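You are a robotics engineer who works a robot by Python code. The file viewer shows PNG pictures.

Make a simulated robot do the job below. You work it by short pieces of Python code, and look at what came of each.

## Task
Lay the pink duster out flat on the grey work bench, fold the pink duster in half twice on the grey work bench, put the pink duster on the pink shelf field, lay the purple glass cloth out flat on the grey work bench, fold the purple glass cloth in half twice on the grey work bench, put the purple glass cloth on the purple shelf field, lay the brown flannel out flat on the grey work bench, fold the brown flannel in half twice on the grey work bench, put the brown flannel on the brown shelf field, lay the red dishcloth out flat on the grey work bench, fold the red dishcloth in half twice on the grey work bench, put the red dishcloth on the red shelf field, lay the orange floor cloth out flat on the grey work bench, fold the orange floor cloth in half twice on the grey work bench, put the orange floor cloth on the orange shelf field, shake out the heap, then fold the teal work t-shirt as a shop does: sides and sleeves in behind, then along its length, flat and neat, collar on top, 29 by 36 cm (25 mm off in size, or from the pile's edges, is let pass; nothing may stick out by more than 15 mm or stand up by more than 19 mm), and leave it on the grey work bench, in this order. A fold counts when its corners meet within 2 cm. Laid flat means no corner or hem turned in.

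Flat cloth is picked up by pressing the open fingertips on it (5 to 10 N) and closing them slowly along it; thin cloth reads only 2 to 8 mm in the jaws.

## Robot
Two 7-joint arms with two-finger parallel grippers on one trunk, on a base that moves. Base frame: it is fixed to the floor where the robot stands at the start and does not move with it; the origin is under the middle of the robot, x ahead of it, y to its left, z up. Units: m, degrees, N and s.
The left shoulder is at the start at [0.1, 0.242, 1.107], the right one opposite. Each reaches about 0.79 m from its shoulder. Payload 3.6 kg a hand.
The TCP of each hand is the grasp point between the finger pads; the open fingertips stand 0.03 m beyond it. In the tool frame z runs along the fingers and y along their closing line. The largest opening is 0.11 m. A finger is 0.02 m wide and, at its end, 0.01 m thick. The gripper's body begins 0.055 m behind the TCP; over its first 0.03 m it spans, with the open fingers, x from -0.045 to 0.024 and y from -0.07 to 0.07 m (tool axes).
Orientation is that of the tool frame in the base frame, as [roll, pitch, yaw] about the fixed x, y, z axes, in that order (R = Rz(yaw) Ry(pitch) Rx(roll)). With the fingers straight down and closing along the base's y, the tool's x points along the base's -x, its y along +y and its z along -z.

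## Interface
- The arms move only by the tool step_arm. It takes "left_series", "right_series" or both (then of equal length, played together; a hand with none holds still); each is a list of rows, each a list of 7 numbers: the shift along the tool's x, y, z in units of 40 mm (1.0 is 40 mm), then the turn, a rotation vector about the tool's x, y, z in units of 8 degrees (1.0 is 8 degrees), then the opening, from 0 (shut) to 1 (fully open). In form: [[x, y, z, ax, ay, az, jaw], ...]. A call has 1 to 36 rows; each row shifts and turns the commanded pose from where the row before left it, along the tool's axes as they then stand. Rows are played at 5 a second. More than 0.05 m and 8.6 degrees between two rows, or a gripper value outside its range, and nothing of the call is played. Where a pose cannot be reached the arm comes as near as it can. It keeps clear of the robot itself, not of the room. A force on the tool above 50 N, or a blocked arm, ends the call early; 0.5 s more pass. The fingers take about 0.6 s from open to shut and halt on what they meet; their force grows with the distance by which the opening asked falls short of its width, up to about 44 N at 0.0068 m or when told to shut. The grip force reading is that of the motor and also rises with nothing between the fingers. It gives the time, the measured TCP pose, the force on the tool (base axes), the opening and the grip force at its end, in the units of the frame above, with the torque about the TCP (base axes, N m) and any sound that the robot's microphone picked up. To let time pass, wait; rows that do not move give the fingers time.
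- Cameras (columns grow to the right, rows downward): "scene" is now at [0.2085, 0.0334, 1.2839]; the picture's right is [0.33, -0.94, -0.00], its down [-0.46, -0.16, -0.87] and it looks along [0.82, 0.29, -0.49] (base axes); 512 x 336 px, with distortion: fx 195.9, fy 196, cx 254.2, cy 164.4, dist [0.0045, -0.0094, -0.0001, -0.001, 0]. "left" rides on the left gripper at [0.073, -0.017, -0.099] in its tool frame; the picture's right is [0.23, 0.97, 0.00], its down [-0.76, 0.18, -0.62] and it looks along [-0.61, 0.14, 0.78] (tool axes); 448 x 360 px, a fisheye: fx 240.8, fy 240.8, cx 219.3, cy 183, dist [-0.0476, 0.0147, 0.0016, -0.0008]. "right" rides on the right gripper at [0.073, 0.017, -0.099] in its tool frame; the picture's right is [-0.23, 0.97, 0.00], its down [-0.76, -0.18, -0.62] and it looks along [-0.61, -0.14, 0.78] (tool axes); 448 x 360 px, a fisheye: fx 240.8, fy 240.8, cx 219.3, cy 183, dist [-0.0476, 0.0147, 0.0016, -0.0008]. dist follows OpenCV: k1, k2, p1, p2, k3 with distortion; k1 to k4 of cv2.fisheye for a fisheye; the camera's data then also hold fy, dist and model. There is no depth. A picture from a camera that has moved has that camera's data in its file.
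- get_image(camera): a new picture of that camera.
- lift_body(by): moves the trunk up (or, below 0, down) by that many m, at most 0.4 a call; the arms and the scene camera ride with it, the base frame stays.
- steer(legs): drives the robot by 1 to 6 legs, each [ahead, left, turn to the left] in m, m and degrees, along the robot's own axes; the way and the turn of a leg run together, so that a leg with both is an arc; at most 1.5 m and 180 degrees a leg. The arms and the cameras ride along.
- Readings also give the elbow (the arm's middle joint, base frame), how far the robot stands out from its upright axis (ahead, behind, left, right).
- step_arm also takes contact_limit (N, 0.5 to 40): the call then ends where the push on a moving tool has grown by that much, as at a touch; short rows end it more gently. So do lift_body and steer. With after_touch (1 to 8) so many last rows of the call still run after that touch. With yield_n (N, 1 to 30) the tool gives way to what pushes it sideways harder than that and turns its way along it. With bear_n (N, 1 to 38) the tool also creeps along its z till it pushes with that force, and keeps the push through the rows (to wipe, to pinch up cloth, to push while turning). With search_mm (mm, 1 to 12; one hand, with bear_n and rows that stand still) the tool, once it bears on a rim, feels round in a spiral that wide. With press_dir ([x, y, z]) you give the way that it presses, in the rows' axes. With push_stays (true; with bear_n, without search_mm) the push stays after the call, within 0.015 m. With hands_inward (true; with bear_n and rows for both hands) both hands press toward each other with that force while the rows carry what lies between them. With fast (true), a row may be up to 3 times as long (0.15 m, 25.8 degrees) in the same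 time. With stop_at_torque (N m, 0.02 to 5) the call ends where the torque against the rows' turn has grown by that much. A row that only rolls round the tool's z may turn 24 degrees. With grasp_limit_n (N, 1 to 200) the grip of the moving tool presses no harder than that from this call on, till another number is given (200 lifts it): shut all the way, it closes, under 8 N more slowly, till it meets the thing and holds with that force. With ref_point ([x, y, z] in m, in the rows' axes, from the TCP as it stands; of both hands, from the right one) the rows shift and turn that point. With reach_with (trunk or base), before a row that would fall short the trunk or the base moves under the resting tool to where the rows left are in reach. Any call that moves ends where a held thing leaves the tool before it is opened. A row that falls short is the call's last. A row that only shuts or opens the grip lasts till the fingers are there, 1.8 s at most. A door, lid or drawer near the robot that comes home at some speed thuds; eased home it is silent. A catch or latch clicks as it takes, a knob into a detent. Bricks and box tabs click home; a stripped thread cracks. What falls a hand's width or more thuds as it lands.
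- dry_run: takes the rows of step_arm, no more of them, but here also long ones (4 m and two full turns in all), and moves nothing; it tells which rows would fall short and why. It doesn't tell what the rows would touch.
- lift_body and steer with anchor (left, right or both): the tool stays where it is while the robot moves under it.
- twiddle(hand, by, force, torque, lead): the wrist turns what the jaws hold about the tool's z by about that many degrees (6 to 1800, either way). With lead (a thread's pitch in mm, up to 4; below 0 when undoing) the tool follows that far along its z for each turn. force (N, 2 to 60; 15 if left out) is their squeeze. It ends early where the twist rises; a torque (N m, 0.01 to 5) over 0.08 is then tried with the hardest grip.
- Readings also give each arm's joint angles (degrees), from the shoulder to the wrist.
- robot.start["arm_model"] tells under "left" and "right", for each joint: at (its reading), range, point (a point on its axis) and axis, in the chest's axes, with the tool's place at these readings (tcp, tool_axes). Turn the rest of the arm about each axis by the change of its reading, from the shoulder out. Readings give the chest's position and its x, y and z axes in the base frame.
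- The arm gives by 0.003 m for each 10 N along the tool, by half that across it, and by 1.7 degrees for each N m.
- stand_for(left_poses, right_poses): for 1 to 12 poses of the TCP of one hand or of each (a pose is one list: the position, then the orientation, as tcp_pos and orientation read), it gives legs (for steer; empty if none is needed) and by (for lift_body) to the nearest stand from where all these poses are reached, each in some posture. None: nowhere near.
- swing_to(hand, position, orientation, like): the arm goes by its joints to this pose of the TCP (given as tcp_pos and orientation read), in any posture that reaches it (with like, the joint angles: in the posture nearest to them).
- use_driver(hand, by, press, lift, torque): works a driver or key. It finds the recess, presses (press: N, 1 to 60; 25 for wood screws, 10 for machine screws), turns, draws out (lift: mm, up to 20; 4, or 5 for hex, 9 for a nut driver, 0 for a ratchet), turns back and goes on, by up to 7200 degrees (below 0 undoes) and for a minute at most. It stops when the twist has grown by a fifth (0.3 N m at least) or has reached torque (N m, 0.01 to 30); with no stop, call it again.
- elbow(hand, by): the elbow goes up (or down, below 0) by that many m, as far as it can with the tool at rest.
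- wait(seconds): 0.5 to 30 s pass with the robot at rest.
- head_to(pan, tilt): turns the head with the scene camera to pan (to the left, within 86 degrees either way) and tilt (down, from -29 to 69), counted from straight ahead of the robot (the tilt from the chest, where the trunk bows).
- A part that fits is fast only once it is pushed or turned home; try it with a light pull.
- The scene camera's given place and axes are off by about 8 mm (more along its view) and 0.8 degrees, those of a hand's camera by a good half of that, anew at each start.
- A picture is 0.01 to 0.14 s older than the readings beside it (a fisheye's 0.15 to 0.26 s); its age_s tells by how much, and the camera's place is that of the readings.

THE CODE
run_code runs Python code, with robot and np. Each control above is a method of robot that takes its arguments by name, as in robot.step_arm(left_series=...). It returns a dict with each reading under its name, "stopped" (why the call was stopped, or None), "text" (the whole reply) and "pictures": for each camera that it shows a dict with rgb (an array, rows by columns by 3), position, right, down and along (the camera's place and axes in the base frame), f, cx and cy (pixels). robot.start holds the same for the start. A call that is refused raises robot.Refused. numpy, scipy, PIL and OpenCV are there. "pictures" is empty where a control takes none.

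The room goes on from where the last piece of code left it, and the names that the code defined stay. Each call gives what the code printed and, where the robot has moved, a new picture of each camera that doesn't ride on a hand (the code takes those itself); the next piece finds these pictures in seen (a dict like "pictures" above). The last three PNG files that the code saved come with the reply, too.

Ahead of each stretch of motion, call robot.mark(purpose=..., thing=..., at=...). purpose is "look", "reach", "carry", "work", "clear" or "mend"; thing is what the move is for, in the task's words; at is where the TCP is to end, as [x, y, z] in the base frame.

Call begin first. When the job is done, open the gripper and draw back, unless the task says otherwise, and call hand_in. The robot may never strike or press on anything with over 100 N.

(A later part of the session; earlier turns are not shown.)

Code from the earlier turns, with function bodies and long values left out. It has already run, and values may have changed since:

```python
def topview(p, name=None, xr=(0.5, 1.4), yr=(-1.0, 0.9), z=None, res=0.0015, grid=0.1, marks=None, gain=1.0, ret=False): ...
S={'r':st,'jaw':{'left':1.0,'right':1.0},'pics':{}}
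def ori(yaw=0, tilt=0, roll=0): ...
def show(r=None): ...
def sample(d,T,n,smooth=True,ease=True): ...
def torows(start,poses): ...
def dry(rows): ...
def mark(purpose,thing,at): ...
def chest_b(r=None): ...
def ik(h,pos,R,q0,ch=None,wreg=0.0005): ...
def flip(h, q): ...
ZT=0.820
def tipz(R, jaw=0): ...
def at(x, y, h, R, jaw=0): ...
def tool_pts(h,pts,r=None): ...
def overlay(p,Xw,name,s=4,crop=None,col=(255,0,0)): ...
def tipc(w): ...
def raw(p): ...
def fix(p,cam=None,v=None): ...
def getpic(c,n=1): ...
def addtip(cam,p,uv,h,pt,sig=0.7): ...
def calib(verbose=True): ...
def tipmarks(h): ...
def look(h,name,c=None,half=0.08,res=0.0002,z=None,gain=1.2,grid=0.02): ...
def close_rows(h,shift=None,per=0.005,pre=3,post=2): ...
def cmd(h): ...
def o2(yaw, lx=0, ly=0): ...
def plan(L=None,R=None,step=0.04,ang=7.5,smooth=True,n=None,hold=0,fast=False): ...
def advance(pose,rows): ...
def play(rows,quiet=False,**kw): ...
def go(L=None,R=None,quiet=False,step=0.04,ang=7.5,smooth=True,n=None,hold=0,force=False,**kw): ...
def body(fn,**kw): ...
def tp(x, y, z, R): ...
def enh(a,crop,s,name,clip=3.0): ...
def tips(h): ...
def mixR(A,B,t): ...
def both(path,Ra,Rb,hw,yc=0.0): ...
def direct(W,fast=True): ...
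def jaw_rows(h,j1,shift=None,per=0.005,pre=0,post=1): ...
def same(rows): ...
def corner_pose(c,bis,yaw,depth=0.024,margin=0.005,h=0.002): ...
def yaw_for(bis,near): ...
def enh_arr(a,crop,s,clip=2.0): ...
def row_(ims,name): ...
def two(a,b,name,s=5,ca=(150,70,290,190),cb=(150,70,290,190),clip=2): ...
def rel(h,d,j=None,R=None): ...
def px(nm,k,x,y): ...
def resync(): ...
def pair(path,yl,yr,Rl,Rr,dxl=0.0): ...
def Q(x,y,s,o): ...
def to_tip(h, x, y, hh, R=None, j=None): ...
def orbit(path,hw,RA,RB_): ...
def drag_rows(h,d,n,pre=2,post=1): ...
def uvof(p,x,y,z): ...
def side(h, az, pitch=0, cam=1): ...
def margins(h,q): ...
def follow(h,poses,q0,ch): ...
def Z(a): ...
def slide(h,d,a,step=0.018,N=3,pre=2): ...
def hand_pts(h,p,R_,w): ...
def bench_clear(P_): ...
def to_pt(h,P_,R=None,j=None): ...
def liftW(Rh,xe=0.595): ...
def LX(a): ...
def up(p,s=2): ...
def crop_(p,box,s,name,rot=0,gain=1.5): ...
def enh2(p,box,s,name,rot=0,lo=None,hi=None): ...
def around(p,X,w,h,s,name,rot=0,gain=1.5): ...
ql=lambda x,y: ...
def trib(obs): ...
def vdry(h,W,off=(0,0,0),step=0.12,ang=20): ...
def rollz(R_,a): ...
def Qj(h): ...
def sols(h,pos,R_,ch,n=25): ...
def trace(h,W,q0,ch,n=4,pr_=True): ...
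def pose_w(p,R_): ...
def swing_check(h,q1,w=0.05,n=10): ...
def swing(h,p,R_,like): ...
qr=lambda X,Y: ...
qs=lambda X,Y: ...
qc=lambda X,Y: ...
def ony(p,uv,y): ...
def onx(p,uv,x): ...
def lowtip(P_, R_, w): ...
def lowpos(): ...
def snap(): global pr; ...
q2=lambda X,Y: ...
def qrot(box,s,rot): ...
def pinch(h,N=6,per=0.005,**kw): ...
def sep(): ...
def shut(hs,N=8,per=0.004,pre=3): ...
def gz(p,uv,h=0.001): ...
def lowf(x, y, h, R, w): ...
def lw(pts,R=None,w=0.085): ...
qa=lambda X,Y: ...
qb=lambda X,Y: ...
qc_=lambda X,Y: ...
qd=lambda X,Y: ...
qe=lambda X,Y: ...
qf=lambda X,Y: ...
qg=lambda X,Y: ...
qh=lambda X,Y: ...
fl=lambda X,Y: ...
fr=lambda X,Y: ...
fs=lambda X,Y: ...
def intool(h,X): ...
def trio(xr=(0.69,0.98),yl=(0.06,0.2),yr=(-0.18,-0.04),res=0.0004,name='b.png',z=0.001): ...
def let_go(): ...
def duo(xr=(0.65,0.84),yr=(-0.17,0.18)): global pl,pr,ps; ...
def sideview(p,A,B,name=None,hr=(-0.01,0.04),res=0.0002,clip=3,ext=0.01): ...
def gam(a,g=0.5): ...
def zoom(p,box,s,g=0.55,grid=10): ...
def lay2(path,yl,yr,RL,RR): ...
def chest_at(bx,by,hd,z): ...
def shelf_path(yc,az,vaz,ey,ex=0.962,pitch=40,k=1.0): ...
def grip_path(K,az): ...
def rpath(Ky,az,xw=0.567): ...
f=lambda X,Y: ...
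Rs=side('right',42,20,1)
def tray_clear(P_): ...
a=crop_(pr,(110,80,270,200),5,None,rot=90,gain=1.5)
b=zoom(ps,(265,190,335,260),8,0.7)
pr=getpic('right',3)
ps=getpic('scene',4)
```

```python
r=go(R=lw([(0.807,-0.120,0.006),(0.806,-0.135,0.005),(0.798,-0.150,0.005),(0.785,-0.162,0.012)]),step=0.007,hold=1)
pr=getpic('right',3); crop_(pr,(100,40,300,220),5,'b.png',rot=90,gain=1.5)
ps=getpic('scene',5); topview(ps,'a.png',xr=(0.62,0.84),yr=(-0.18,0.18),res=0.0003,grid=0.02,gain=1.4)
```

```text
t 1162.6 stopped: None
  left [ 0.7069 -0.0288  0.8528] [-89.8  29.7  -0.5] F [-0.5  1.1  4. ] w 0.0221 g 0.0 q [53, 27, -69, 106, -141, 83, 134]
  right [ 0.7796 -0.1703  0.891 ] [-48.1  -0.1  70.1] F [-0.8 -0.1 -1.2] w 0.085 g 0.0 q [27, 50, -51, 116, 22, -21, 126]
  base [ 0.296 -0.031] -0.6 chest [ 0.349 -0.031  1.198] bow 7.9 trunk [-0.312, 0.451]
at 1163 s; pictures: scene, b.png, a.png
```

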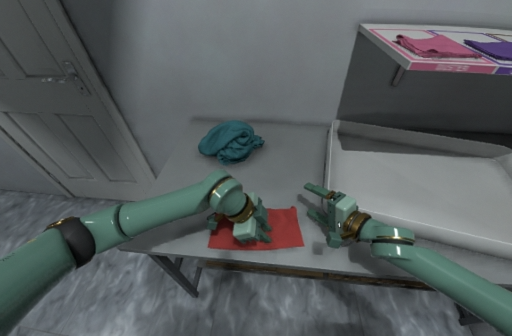

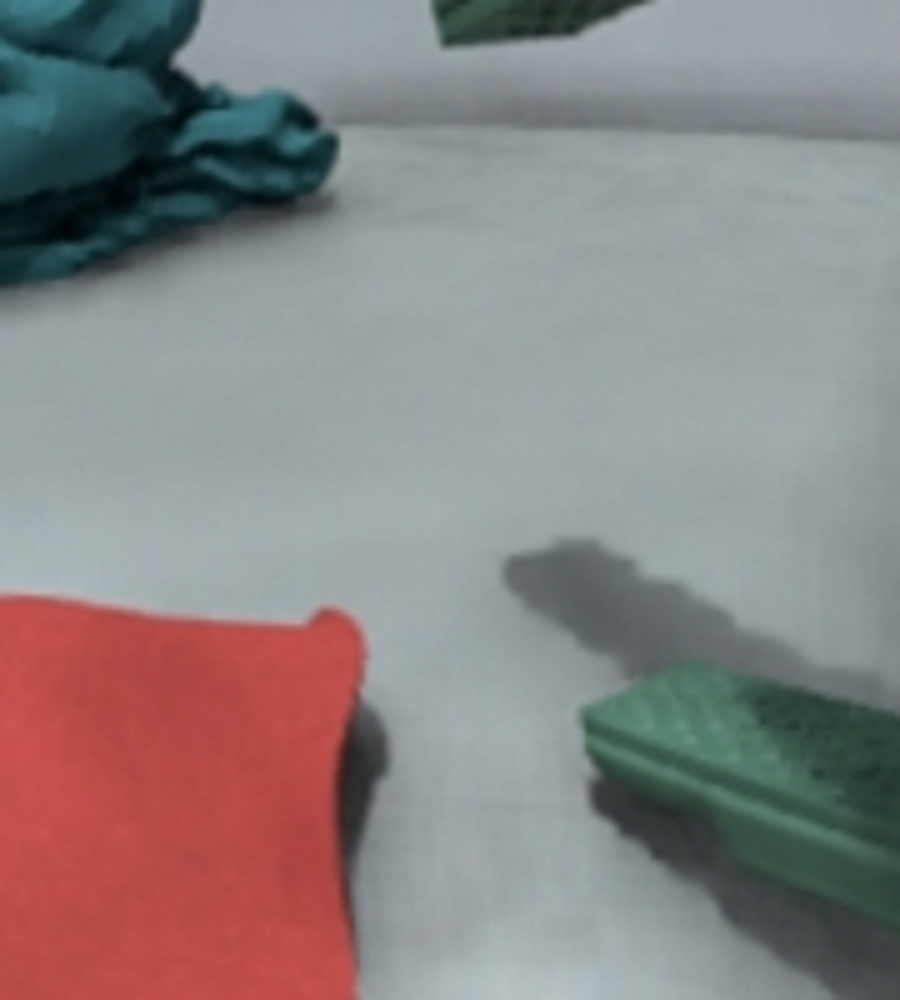

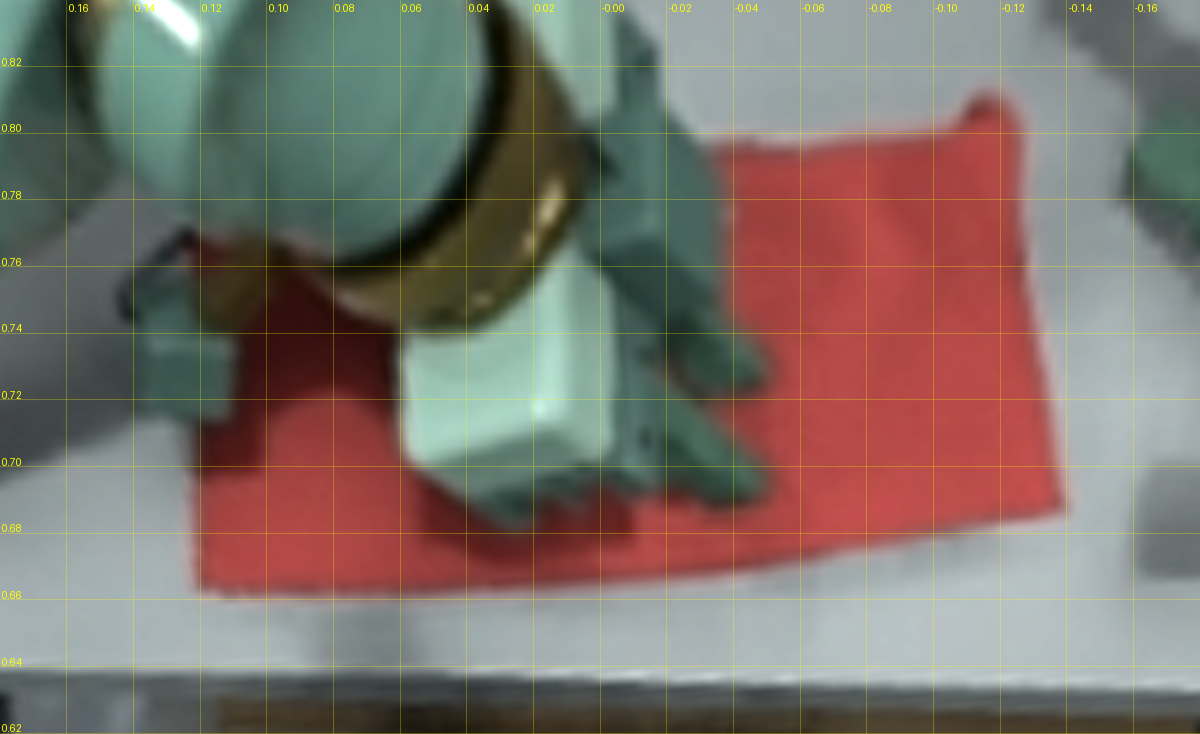

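```python
S['cmd'].pop('left',None)
Rv=ori(0,30); Rl=ori(205,25); R1=mixR(Rs,Rv,0.5)
mark('look','red dishcloth',(0.66,-0.12,0.89))
Rw=[(tp(0.73,-0.165,ZT+0.08,R1),R1,0.65),(tp(0.672,-0.12,ZT+0.035,Rv),Rv,0.6)]
Lw=[rel('left',(0.004,0.008,0.03),0.3),(tp(0.805,-0.075,ZT+0.05,Rl),Rl,0.7)]
go(L=Lw,R=Rw,step=0.03,hold=1)
pr=getpic('right',8); pl=getpic('left',8); prV4=pr; plV4=pl
zoom(pr,(120,70,340,220),6,0.55,grid=20).save('b.png'); zoom(pl,(170,60,370,210),7,0.55,grid=20).save('a.png')
```

```text
t 1166.2 stopped: None
  left [ 0.816  -0.069   0.8965] [-154.9   25.     0. ] F [-0.2 -0.1  1. ] w 0.0771 g 0.0 q [84, -7, -89, 37, -112, 109, 33]
  right [ 0.66   -0.1217  0.8788] [-0.3 30.   0. ] F [-0.5 -0.3 -0.1] w 0.0667 g 0.1 q [53, 30, -84, 133, 66, -130, 136]
  base [ 0.296 -0.031] -0.6 chest [ 0.349 -0.032  1.199] bow 7.9 trunk [-0.312, 0.451]
at 1166 s; pictures: scene, b.png, a.png
```

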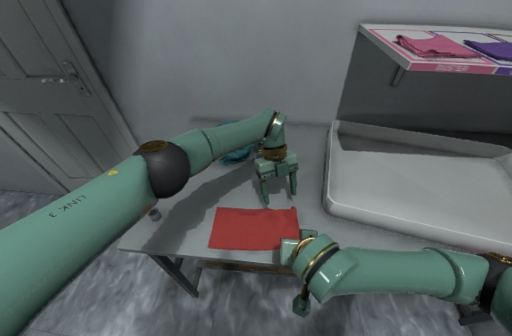

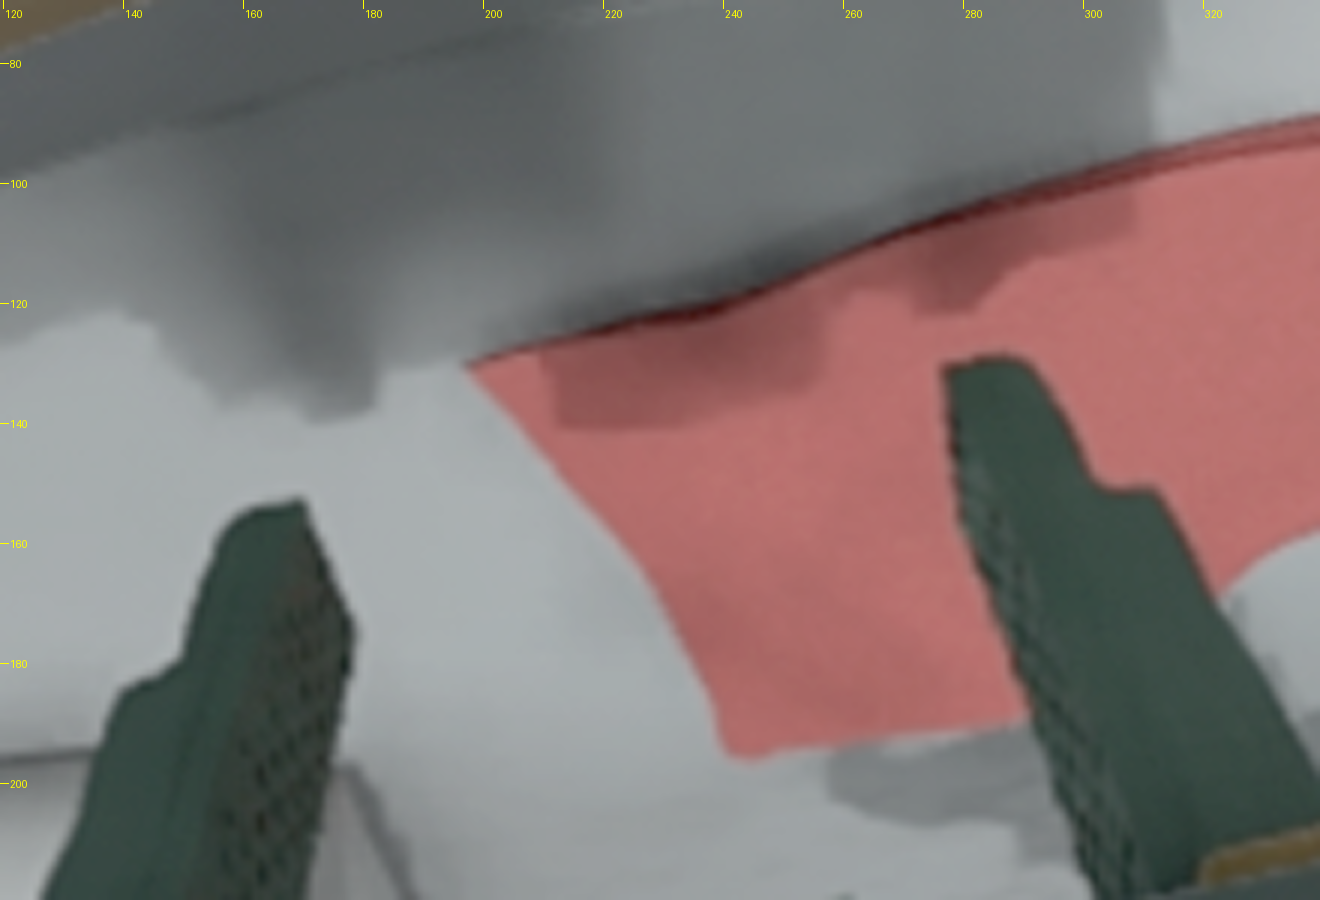

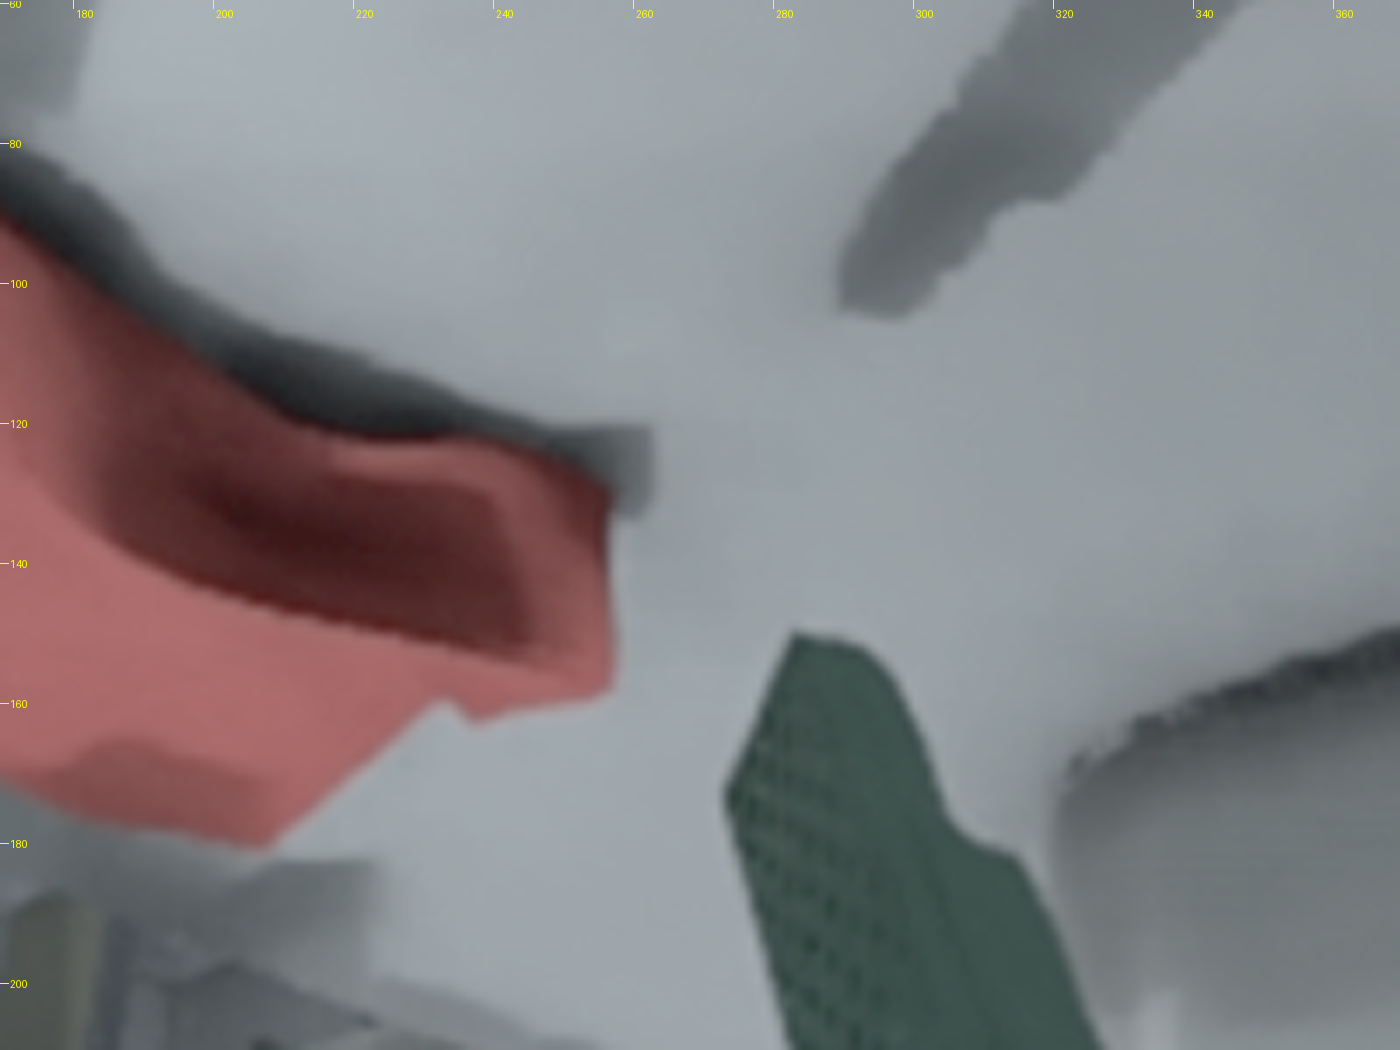

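```python
print(trib([(plV4,(257,158)),(prV4,(241,195))]),[gz(plV4,[(257,129),(240,153),(200,143)],h).round(3).tolist() for h in(0.005,0.02,0.028)])
Rl=ori(200,8)
mark('mend','red dishcloth',at(0.784,-0.112,0.003,Rl))
go(L=[(at(0.79,-0.10,0.05,Rl),Rl,0.2),(at(0.782,-0.113,0.036,Rl),Rl,0.0)],R=[(tp(0.66,-0.06,ZT+0.05,ori(0,25)),ori(0,25),0.6),(tp(0.655,-0.02,ZT+0.05,ori(0,22)),ori(0,22),0.6)],step=0.025,hold=1)
pl=getpic('left',5); zoom(pl,(100,50,320,210),6,0.55,grid=20).save('a.png')
```

```text
(array([ 0.7866, -0.1217,  0.8437]), array([1.3, 1. ])) [[[0.796, -0.113, 0.825], [0.76, -0.126, 0.825], [0.747, -0.09, 0.825]], [[0.809, -0.101, 0.84], [0.777, -0.112, 0.84], [0.766, -0.081, 0.84]], [[0.816, -0.094, 0.848], [0.786, -0.105, 0.848], [0.775, -0.076, 0.848]]]
t 1167.6 stopped: None
  left [ 0.7853 -0.1109  0.8859] [-160.1    7.8    0. ] F [-0.3 -1.1 -0.2] w 0.0 g 34.2 q [84, -6, -93, 58, -123, 99, 55]
  right [ 0.6469 -0.0207  0.8968] [-0.5 22.1  0.1] F [-0.1  0.2  1.1] w 0.0667 g 0.1 q [60, 10, -84, 120, 89, -142, 152]
  base [ 0.296 -0.031] -0.6 chest [ 0.349 -0.032  1.2  ] bow 7.9 trunk [-0.312, 0.451]
at 1168 s; pictures: scene, a.png
```

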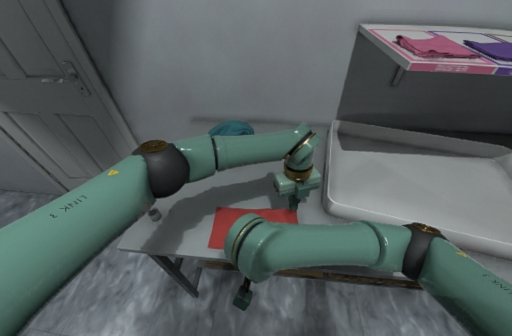

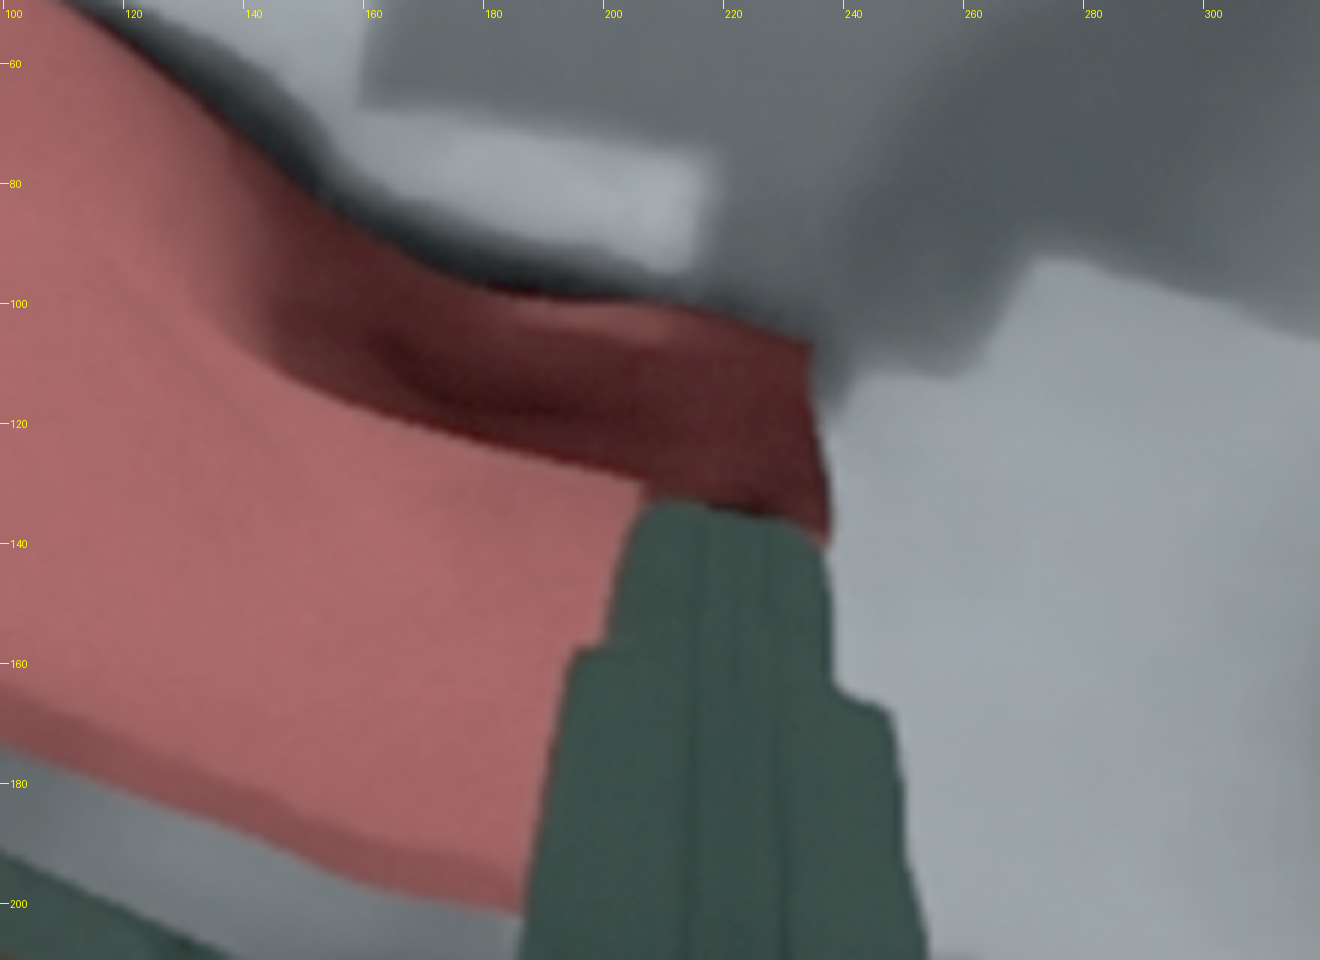

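```python
r=go(L=[to_tip('left',0.781,-0.114,0.025,Rl,0),to_tip('left',0.775,-0.115,0.015,Rl,0),to_tip('left',0.771,-0.116,0.005,Rl,0)],step=0.006,hold=1)
pl=getpic('left',5); a=zoom(pl,(100,50,320,210),4,0.55,grid=20)
pr=getpic('right',4); b=zoom(pr,(60,60,300,230),4,0.55,grid=20); row_([a,b],'a.png')
```

```text
t 1169.1 stopped: None
  left [ 0.7753 -0.1137  0.8588] [-1.601e+02  7.800e+00  1.000e-01] F [-1.1 -0.  -0.2] w 0.0 g 34.6 q [81, -7, -94, 57, -124, 96, 56]
  right [ 0.647  -0.0212  0.8967] [-0.5 22.1  0.2] F [-0.4 -0.2  0.4] w 0.0667 g 0.0 q [60, 10, -84, 120, 88, -142, 151]
  base [ 0.296 -0.031] -0.6 chest [ 0.349 -0.032  1.2  ] bow 7.9 trunk [-0.312, 0.451]
at 1169 s; pictures: scene, a.png
```

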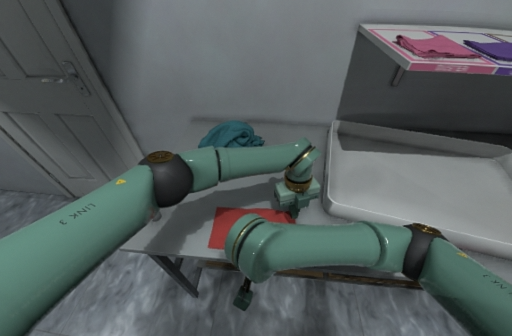

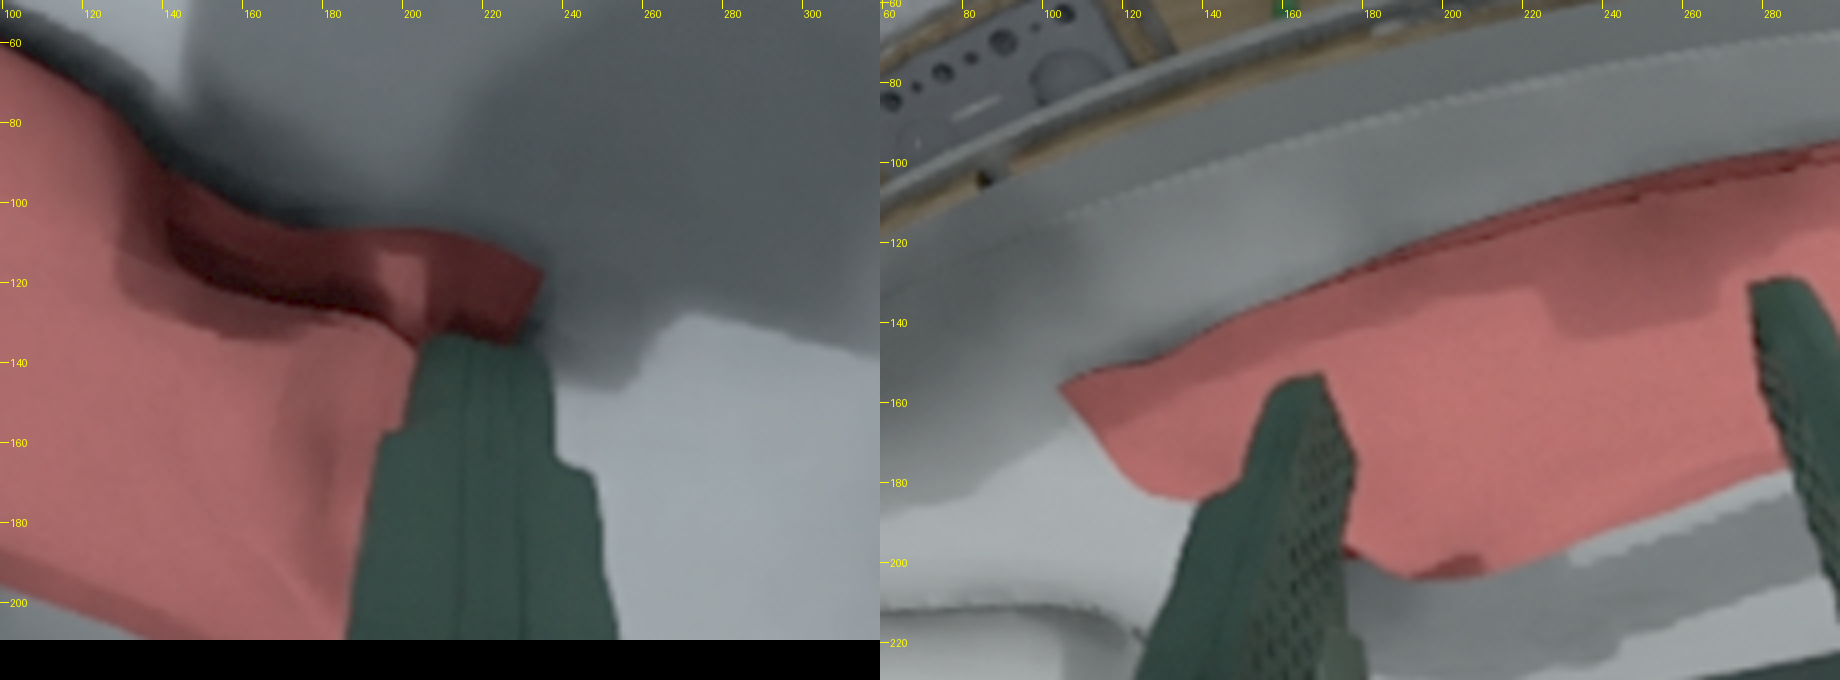

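```python
r=go(L=[rel('left',(-0.007,0,-0.002)),rel('left',(-0.016,-0.001,-0.002))],step=0.005,hold=1); print(tips('left'))
pl=getpic('left',5); a=zoom(pl,(100,50,320,210),4,0.55,grid=20)
pr=getpic('right',4); b=zoom(pr,(60,100,300,230),4,0.55,grid=20); row_([a,b],'a.png')
r=go(L=[rel('left',(-0.001,0.0,0.012)),rel('left',(0.012,0.02,0.038))],step=0.015,hold=1)
pl=getpic('left',5); a=zoom(pl,(100,50,320,210),4,0.55,grid=20)
pr=getpic('right',4); b=zoom(pr,(60,100,300,230),4,0.55,grid=20); row_([a,b],'b.png')
```

```text
t 1170.6 stopped: None
  left [ 0.7589 -0.116   0.8536] [-1.6e+02  7.8e+00  1.0e-01] F [0.3 0.5 0.6] w 0.0 g 34.6 q [80, -6, -94, 62, -126, 96, 60]
  right [ 0.6469 -0.0211  0.8967] [-0.5 22.1  0.2] F [0.  0.  0.1] w 0.0667 g 0.1 q [60, 10, -84, 120, 88, -142, 151]
  base [ 0.296 -0.031] -0.6 chest [ 0.349 -0.032  1.2  ] bow 7.9 trunk [-0.312, 0.451]
[ 0.75506904 -0.11744812  0.82387761]
t 1171.8 stopped: None
  left [ 0.7705 -0.0963  0.8918] [-1.601e+02  7.800e+00  1.000e-01] F [ 0.1  0.2 -0.5] w 0.0 g 34.1 q [85, -2, -93, 67, -124, 99, 59]
  right [ 0.6469 -0.0211  0.8967] [-0.5 22.1  0.2] F [-0.8 -0.1 -0.2] w 0.0667 g 0.0 q [60, 10, -84, 120, 88, -142, 151]
  base [ 0.296 -0.031] -0.6 chest [ 0.349 -0.032  1.2  ] bow 7.9 trunk [-0.312, 0.451]
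at 1172 s; pictures: scene, a.png, b.png
```

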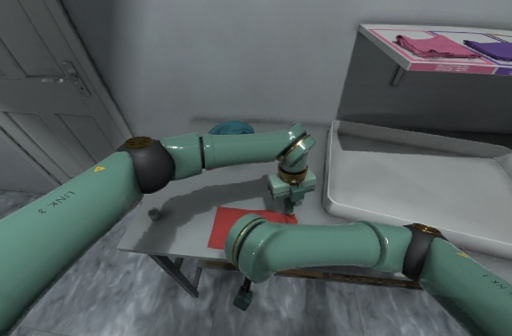

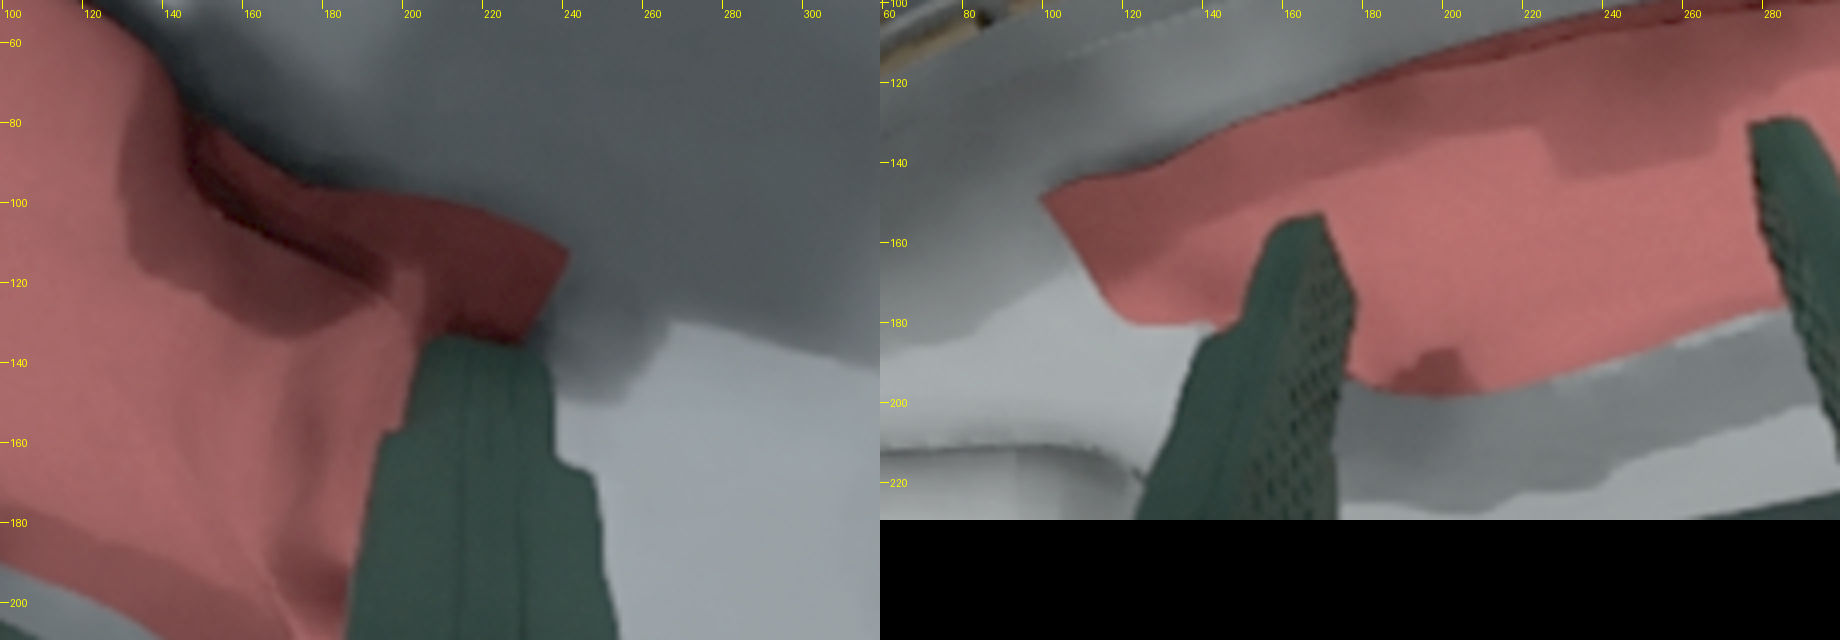

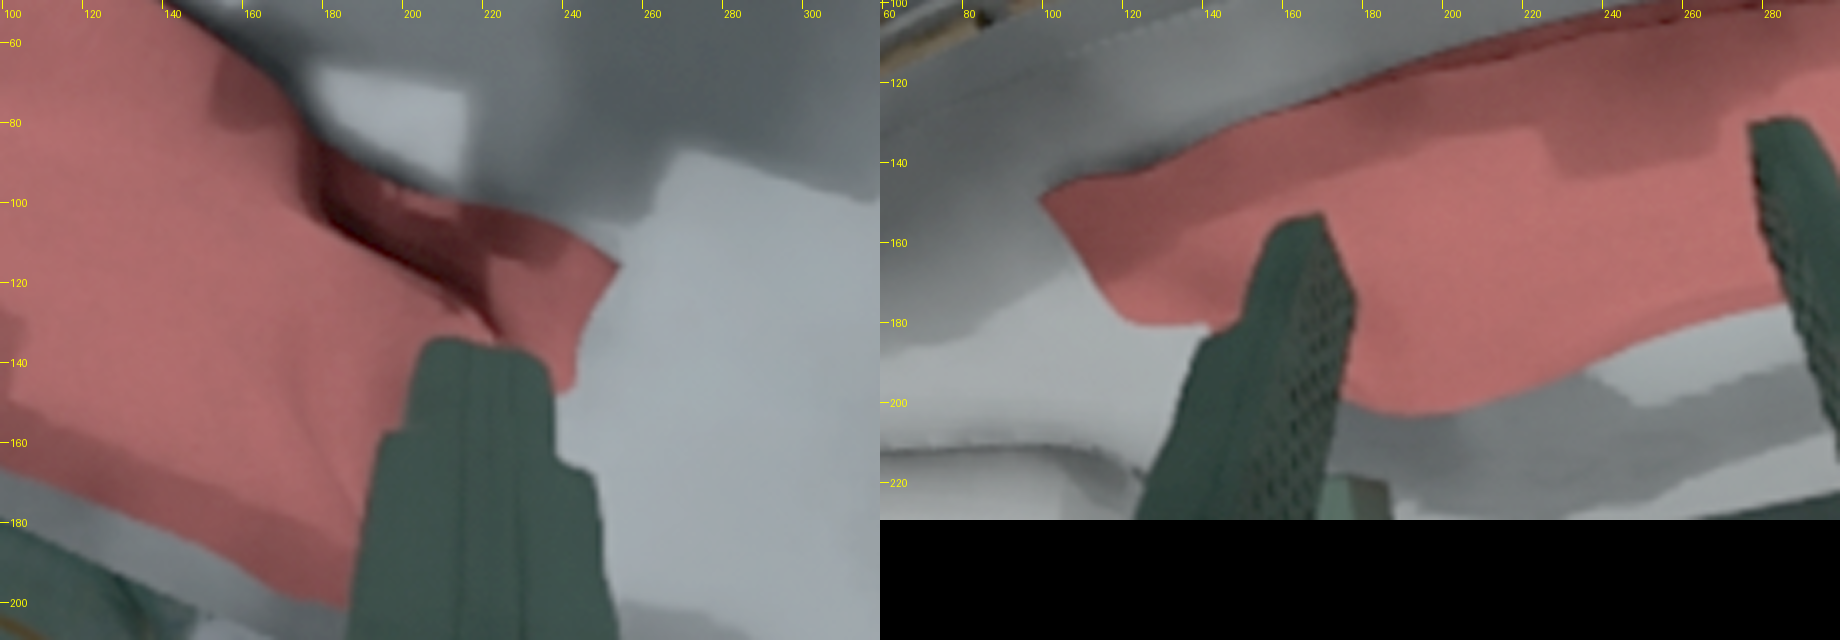

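```python
print(gz(pl,[(254,116),(235,103),(215,100),(195,93),(178,83),(160,62),(243,135),(222,128),(205,113)],0.003).round(4))
print(gz(pr,[(99,149),(130,141),(170,124),(121,179)],0.002).round(4))
topview(pl,'a.png',xr=(0.70,0.83),yr=(-0.16,0.03),res=0.0002,grid=0.02,gain=1.7,z=ZT+0.003,marks=tipmarks('left'))
```

```text
[[ 0.78   -0.1182  0.823 ]
 [ 0.7808 -0.1006  0.823 ]
 [ 0.7749 -0.0876  0.823 ]
 [ 0.7721 -0.0729  0.823 ]
 [ 0.7728 -0.0589  0.823 ]
 [ 0.7807 -0.0406  0.823 ]
 [ 0.7614 -0.1218  0.823 ]
 [ 0.7576 -0.1049  0.823 ]
 [ 0.7618 -0.0873  0.823 ]]
[[ 0.6693 -0.1376  0.822 ]
 [ 0.6714 -0.1033  0.822 ]
 [ 0.6648 -0.0618  0.822 ]
 [ 0.7239 -0.1461  0.822 ]]
at 1172 s; pictures: a.png
```

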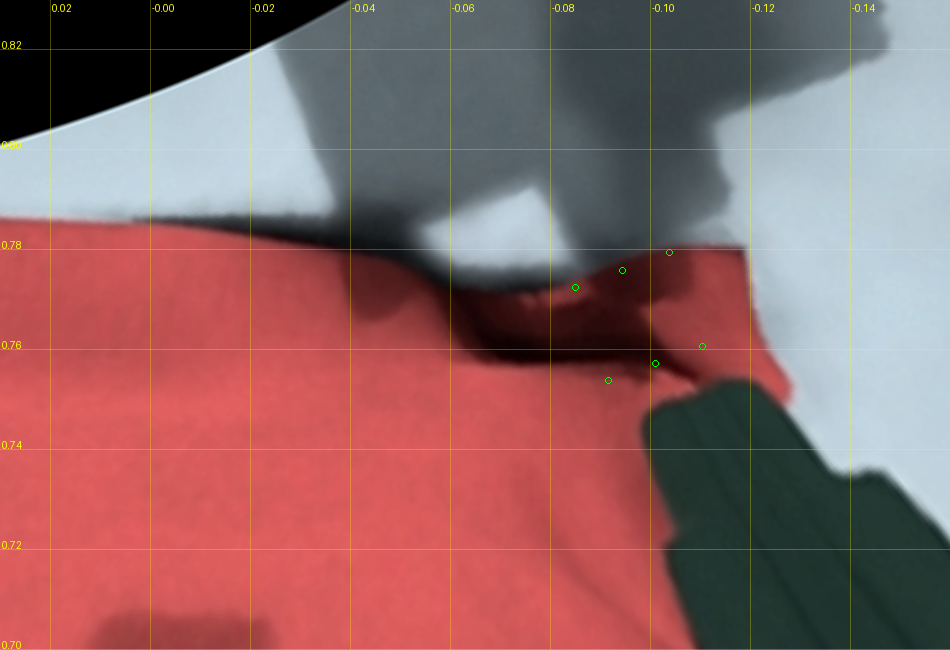

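```python
pl=getpic('left',8); pr=getpic('right',8)
zoom(pl,(160,65,270,160),11,0.5).save('a.png'); zoom(pr,(95,135,245,215),9,0.55).save('b.png')
for uv in[(183,107),(200,116),(218,126)]:
    for h in(0.01,0.015,0.02,0.025,0.03):
        X=gz(pl,uv,h)[0]; print(uv,h,X.round(4),uvof(pr,*X).round(1))
```

```text
(183, 107) 0.01 [ 0.7615 -0.0703  0.83  ] [195.7 189. ]
(183, 107) 0.015 [ 0.7643 -0.0697  0.835 ] [197.1 193.9]
(183, 107) 0.02 [ 0.767  -0.0691  0.84  ] [198.6 198.9]
(183, 107) 0.025 [ 0.7698 -0.0685  0.845 ] [200.1 203.9]
(183, 107) 0.03 [ 0.7726 -0.0678  0.85  ] [201.5 208.8]
(200, 116) 0.01 [ 0.7615 -0.084   0.83  ] [184.1 191.1]
(200, 116) 0.015 [ 0.7643 -0.0829  0.835 ] [185.9 195.9]
(200, 116) 0.02 [ 0.767  -0.0818  0.84  ] [187.7 200.8]
(200, 116) 0.025 [ 0.7698 -0.0808  0.845 ] [189.6 205.6]
(200, 116) 0.03 [ 0.7726 -0.0797  0.85  ] [191.4 210.5]
(218, 126) 0.01 [ 0.7613 -0.0991  0.83  ] [171.7 193.3]
(218, 126) 0.015 [ 0.7641 -0.0975  0.835 ] [173.9 198. ]
(218, 126) 0.02 [ 0.7669 -0.0959  0.84  ] [176.1 202.7]
(218, 126) 0.025 [ 0.7697 -0.0943  0.845 ] [178.3 207.4]
(218, 126) 0.03 [ 0.7724 -0.0927  0.85  ] [180.6 212.2]
at 1172 s; pictures: a.png, b.png
```

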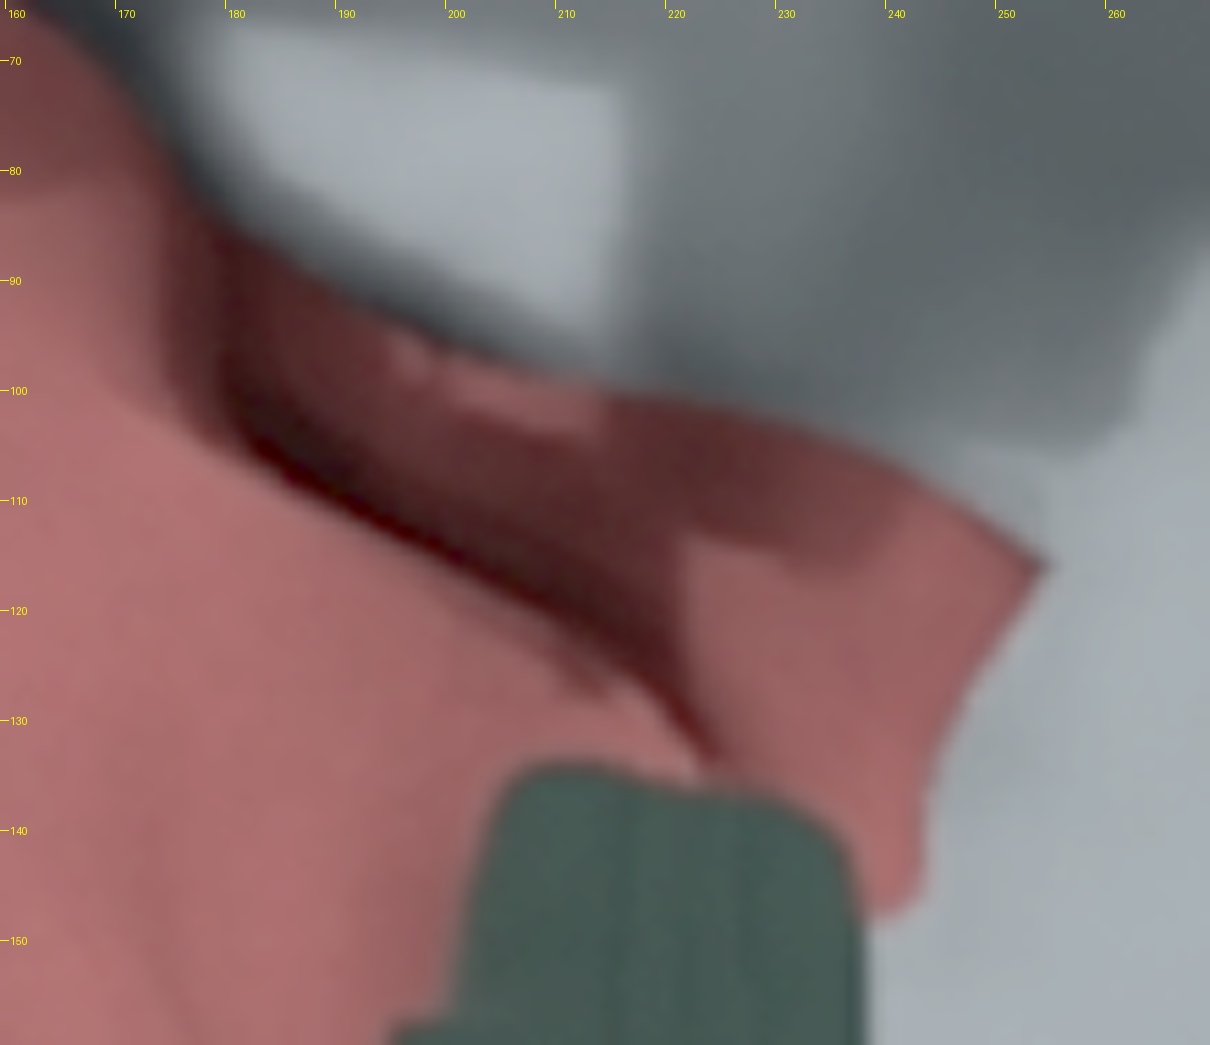

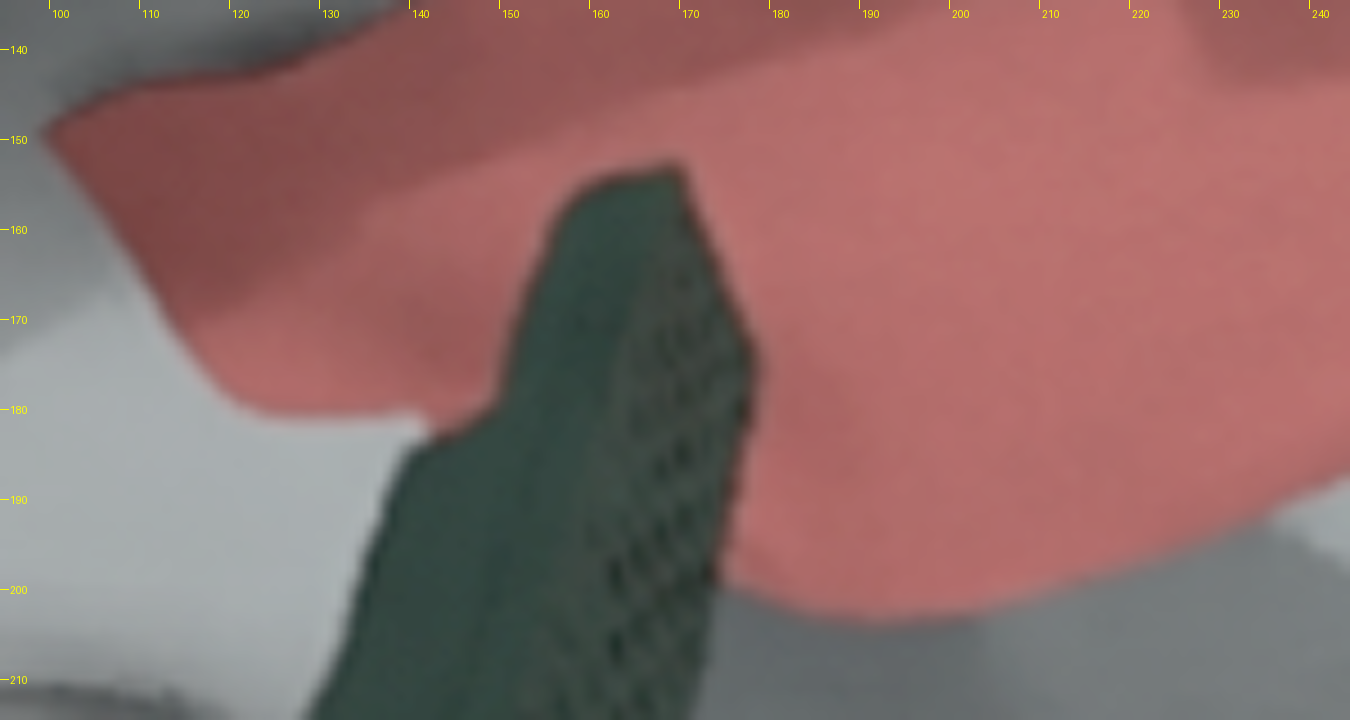

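```python
Rl=o2(270,0,-5); j=0.036/0.11
mark('mend','red dishcloth',at(0.763,-0.08,0.012,Rl))
go(L=[(at(0.764,-0.081,0.04,o2(245,-3,-5),j),o2(245,-3,-5),j),(at(0.763,-0.080,0.028,Rl,j),Rl,j),(at(0.763,-0.080,0.011,Rl,j),Rl,j)],step=0.012,quiet=True)
pl=getpic('left',3); a=zoom(pl,(140,70,310,200),4,0.55,grid=20)
play({'left':close_rows('left',per=0.006,pre=0,post=2)})
pl=getpic('left',3); row_([a,zoom(pl,(140,70,310,200),4,0.55,grid=20)],'a.png')
pr=getpic('right',3); zoom(pr,(80,120,280,235),6,0.55).save('b.png')
```

```text
t 1176.8 stopped: None
  left [ 0.7637 -0.0775  0.8617] [-90.1   5.    0. ] F [ 0.4  0.2 -0.2] w 0.0023 g 44.3 q [74, 5, -85, 79, -144, 101, 132]
  right [ 0.647  -0.021   0.8967] [-0.5 22.1  0.2] F [-0.1  0.5  0.3] w 0.0667 g 0.1 q [60, 10, -84, 120, 89, -143, 152]
  base [ 0.296 -0.031] -0.6 chest [ 0.348 -0.029  1.199] bow 7.9 trunk [-0.312, 0.451]
at 1177 s; pictures: scene, a.png, b.png
```

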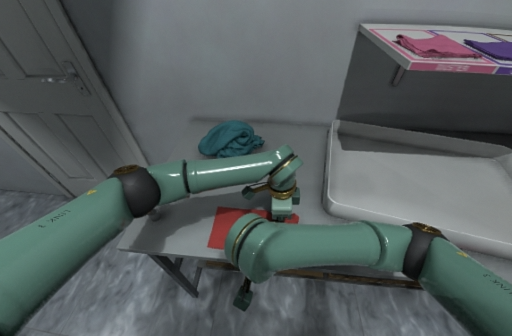

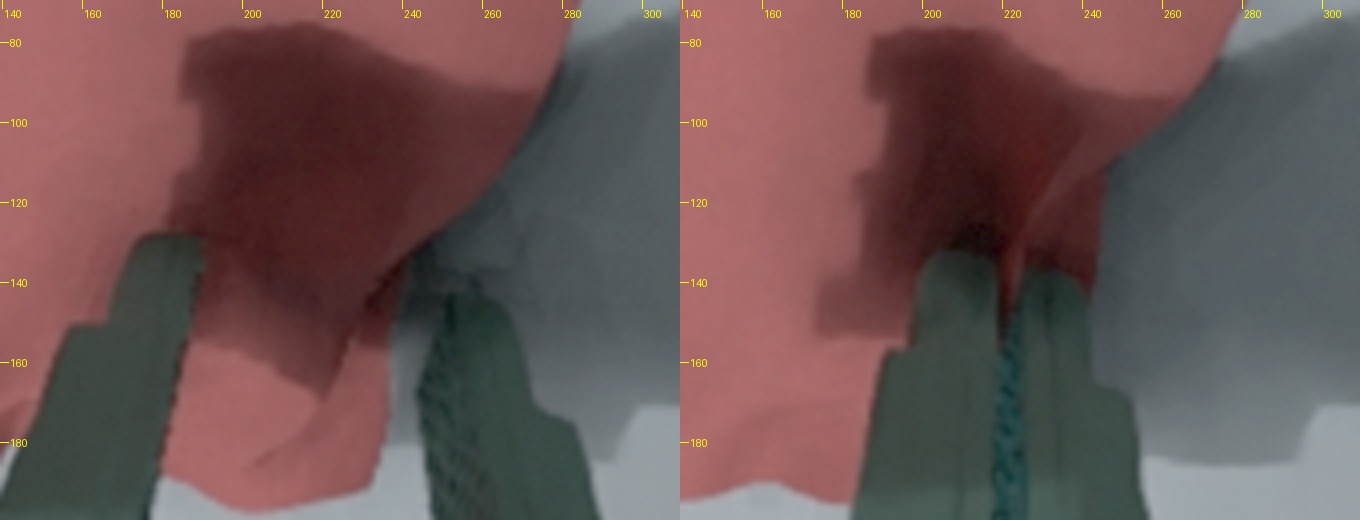

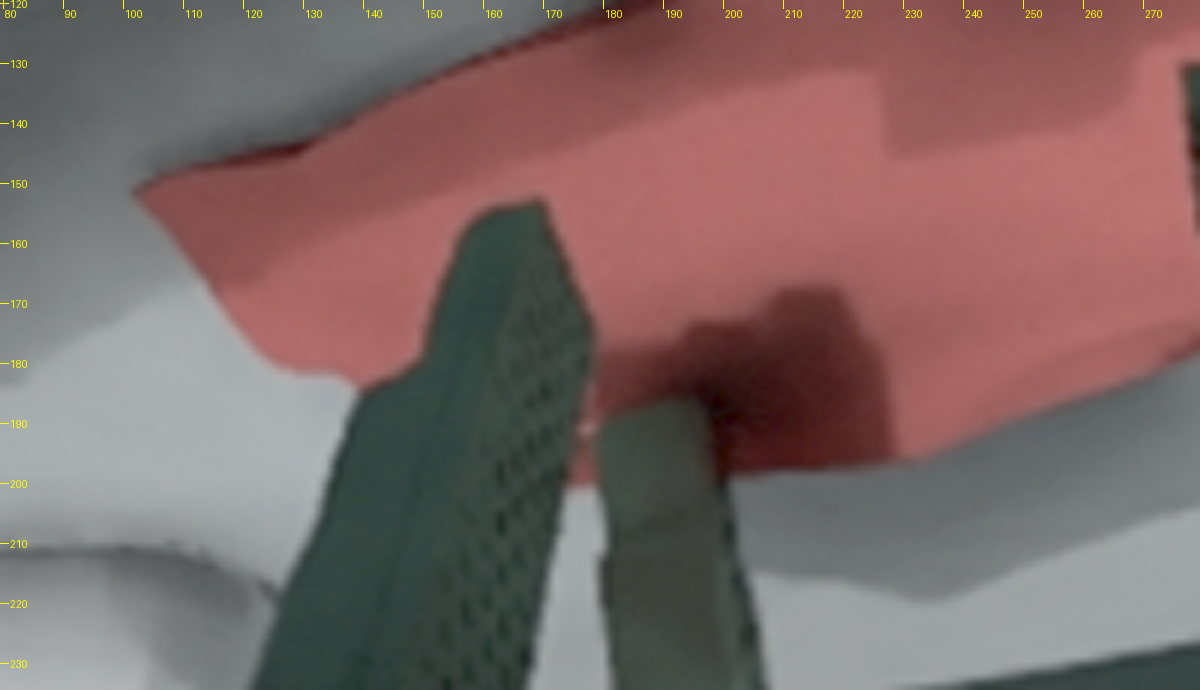

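```python
go(L=[rel('left',(0.002,0,0.02)),rel('left',(0.004,0,0.042))],step=0.012,hold=2)
pl=getpic('left',4); zoom(pl,(140,40,330,220),5,0.55,grid=20).save('a.png')
pr=getpic('right',4); zoom(pr,(70,90,290,235),6,0.55).save('b.png')
```

```text
t 1178.1 stopped: None
  left [ 0.7668 -0.0772  0.9033] [-90.1   5.    0. ] F [-0.7  0.9 -0.1] w 0.0023 g 43.6 q [78, 6, -83, 82, -142, 105, 132]
  right [ 0.647  -0.021   0.8967] [-0.5 22.1  0.2] F [-0.1 -0.7  0.2] w 0.0667 g 0.1 q [60, 10, -84, 120, 89, -143, 152]
  base [ 0.296 -0.031] -0.6 chest [ 0.348 -0.029  1.199] bow 7.9 trunk [-0.312, 0.451]
at 1178 s; pictures: scene, a.png, b.png
```

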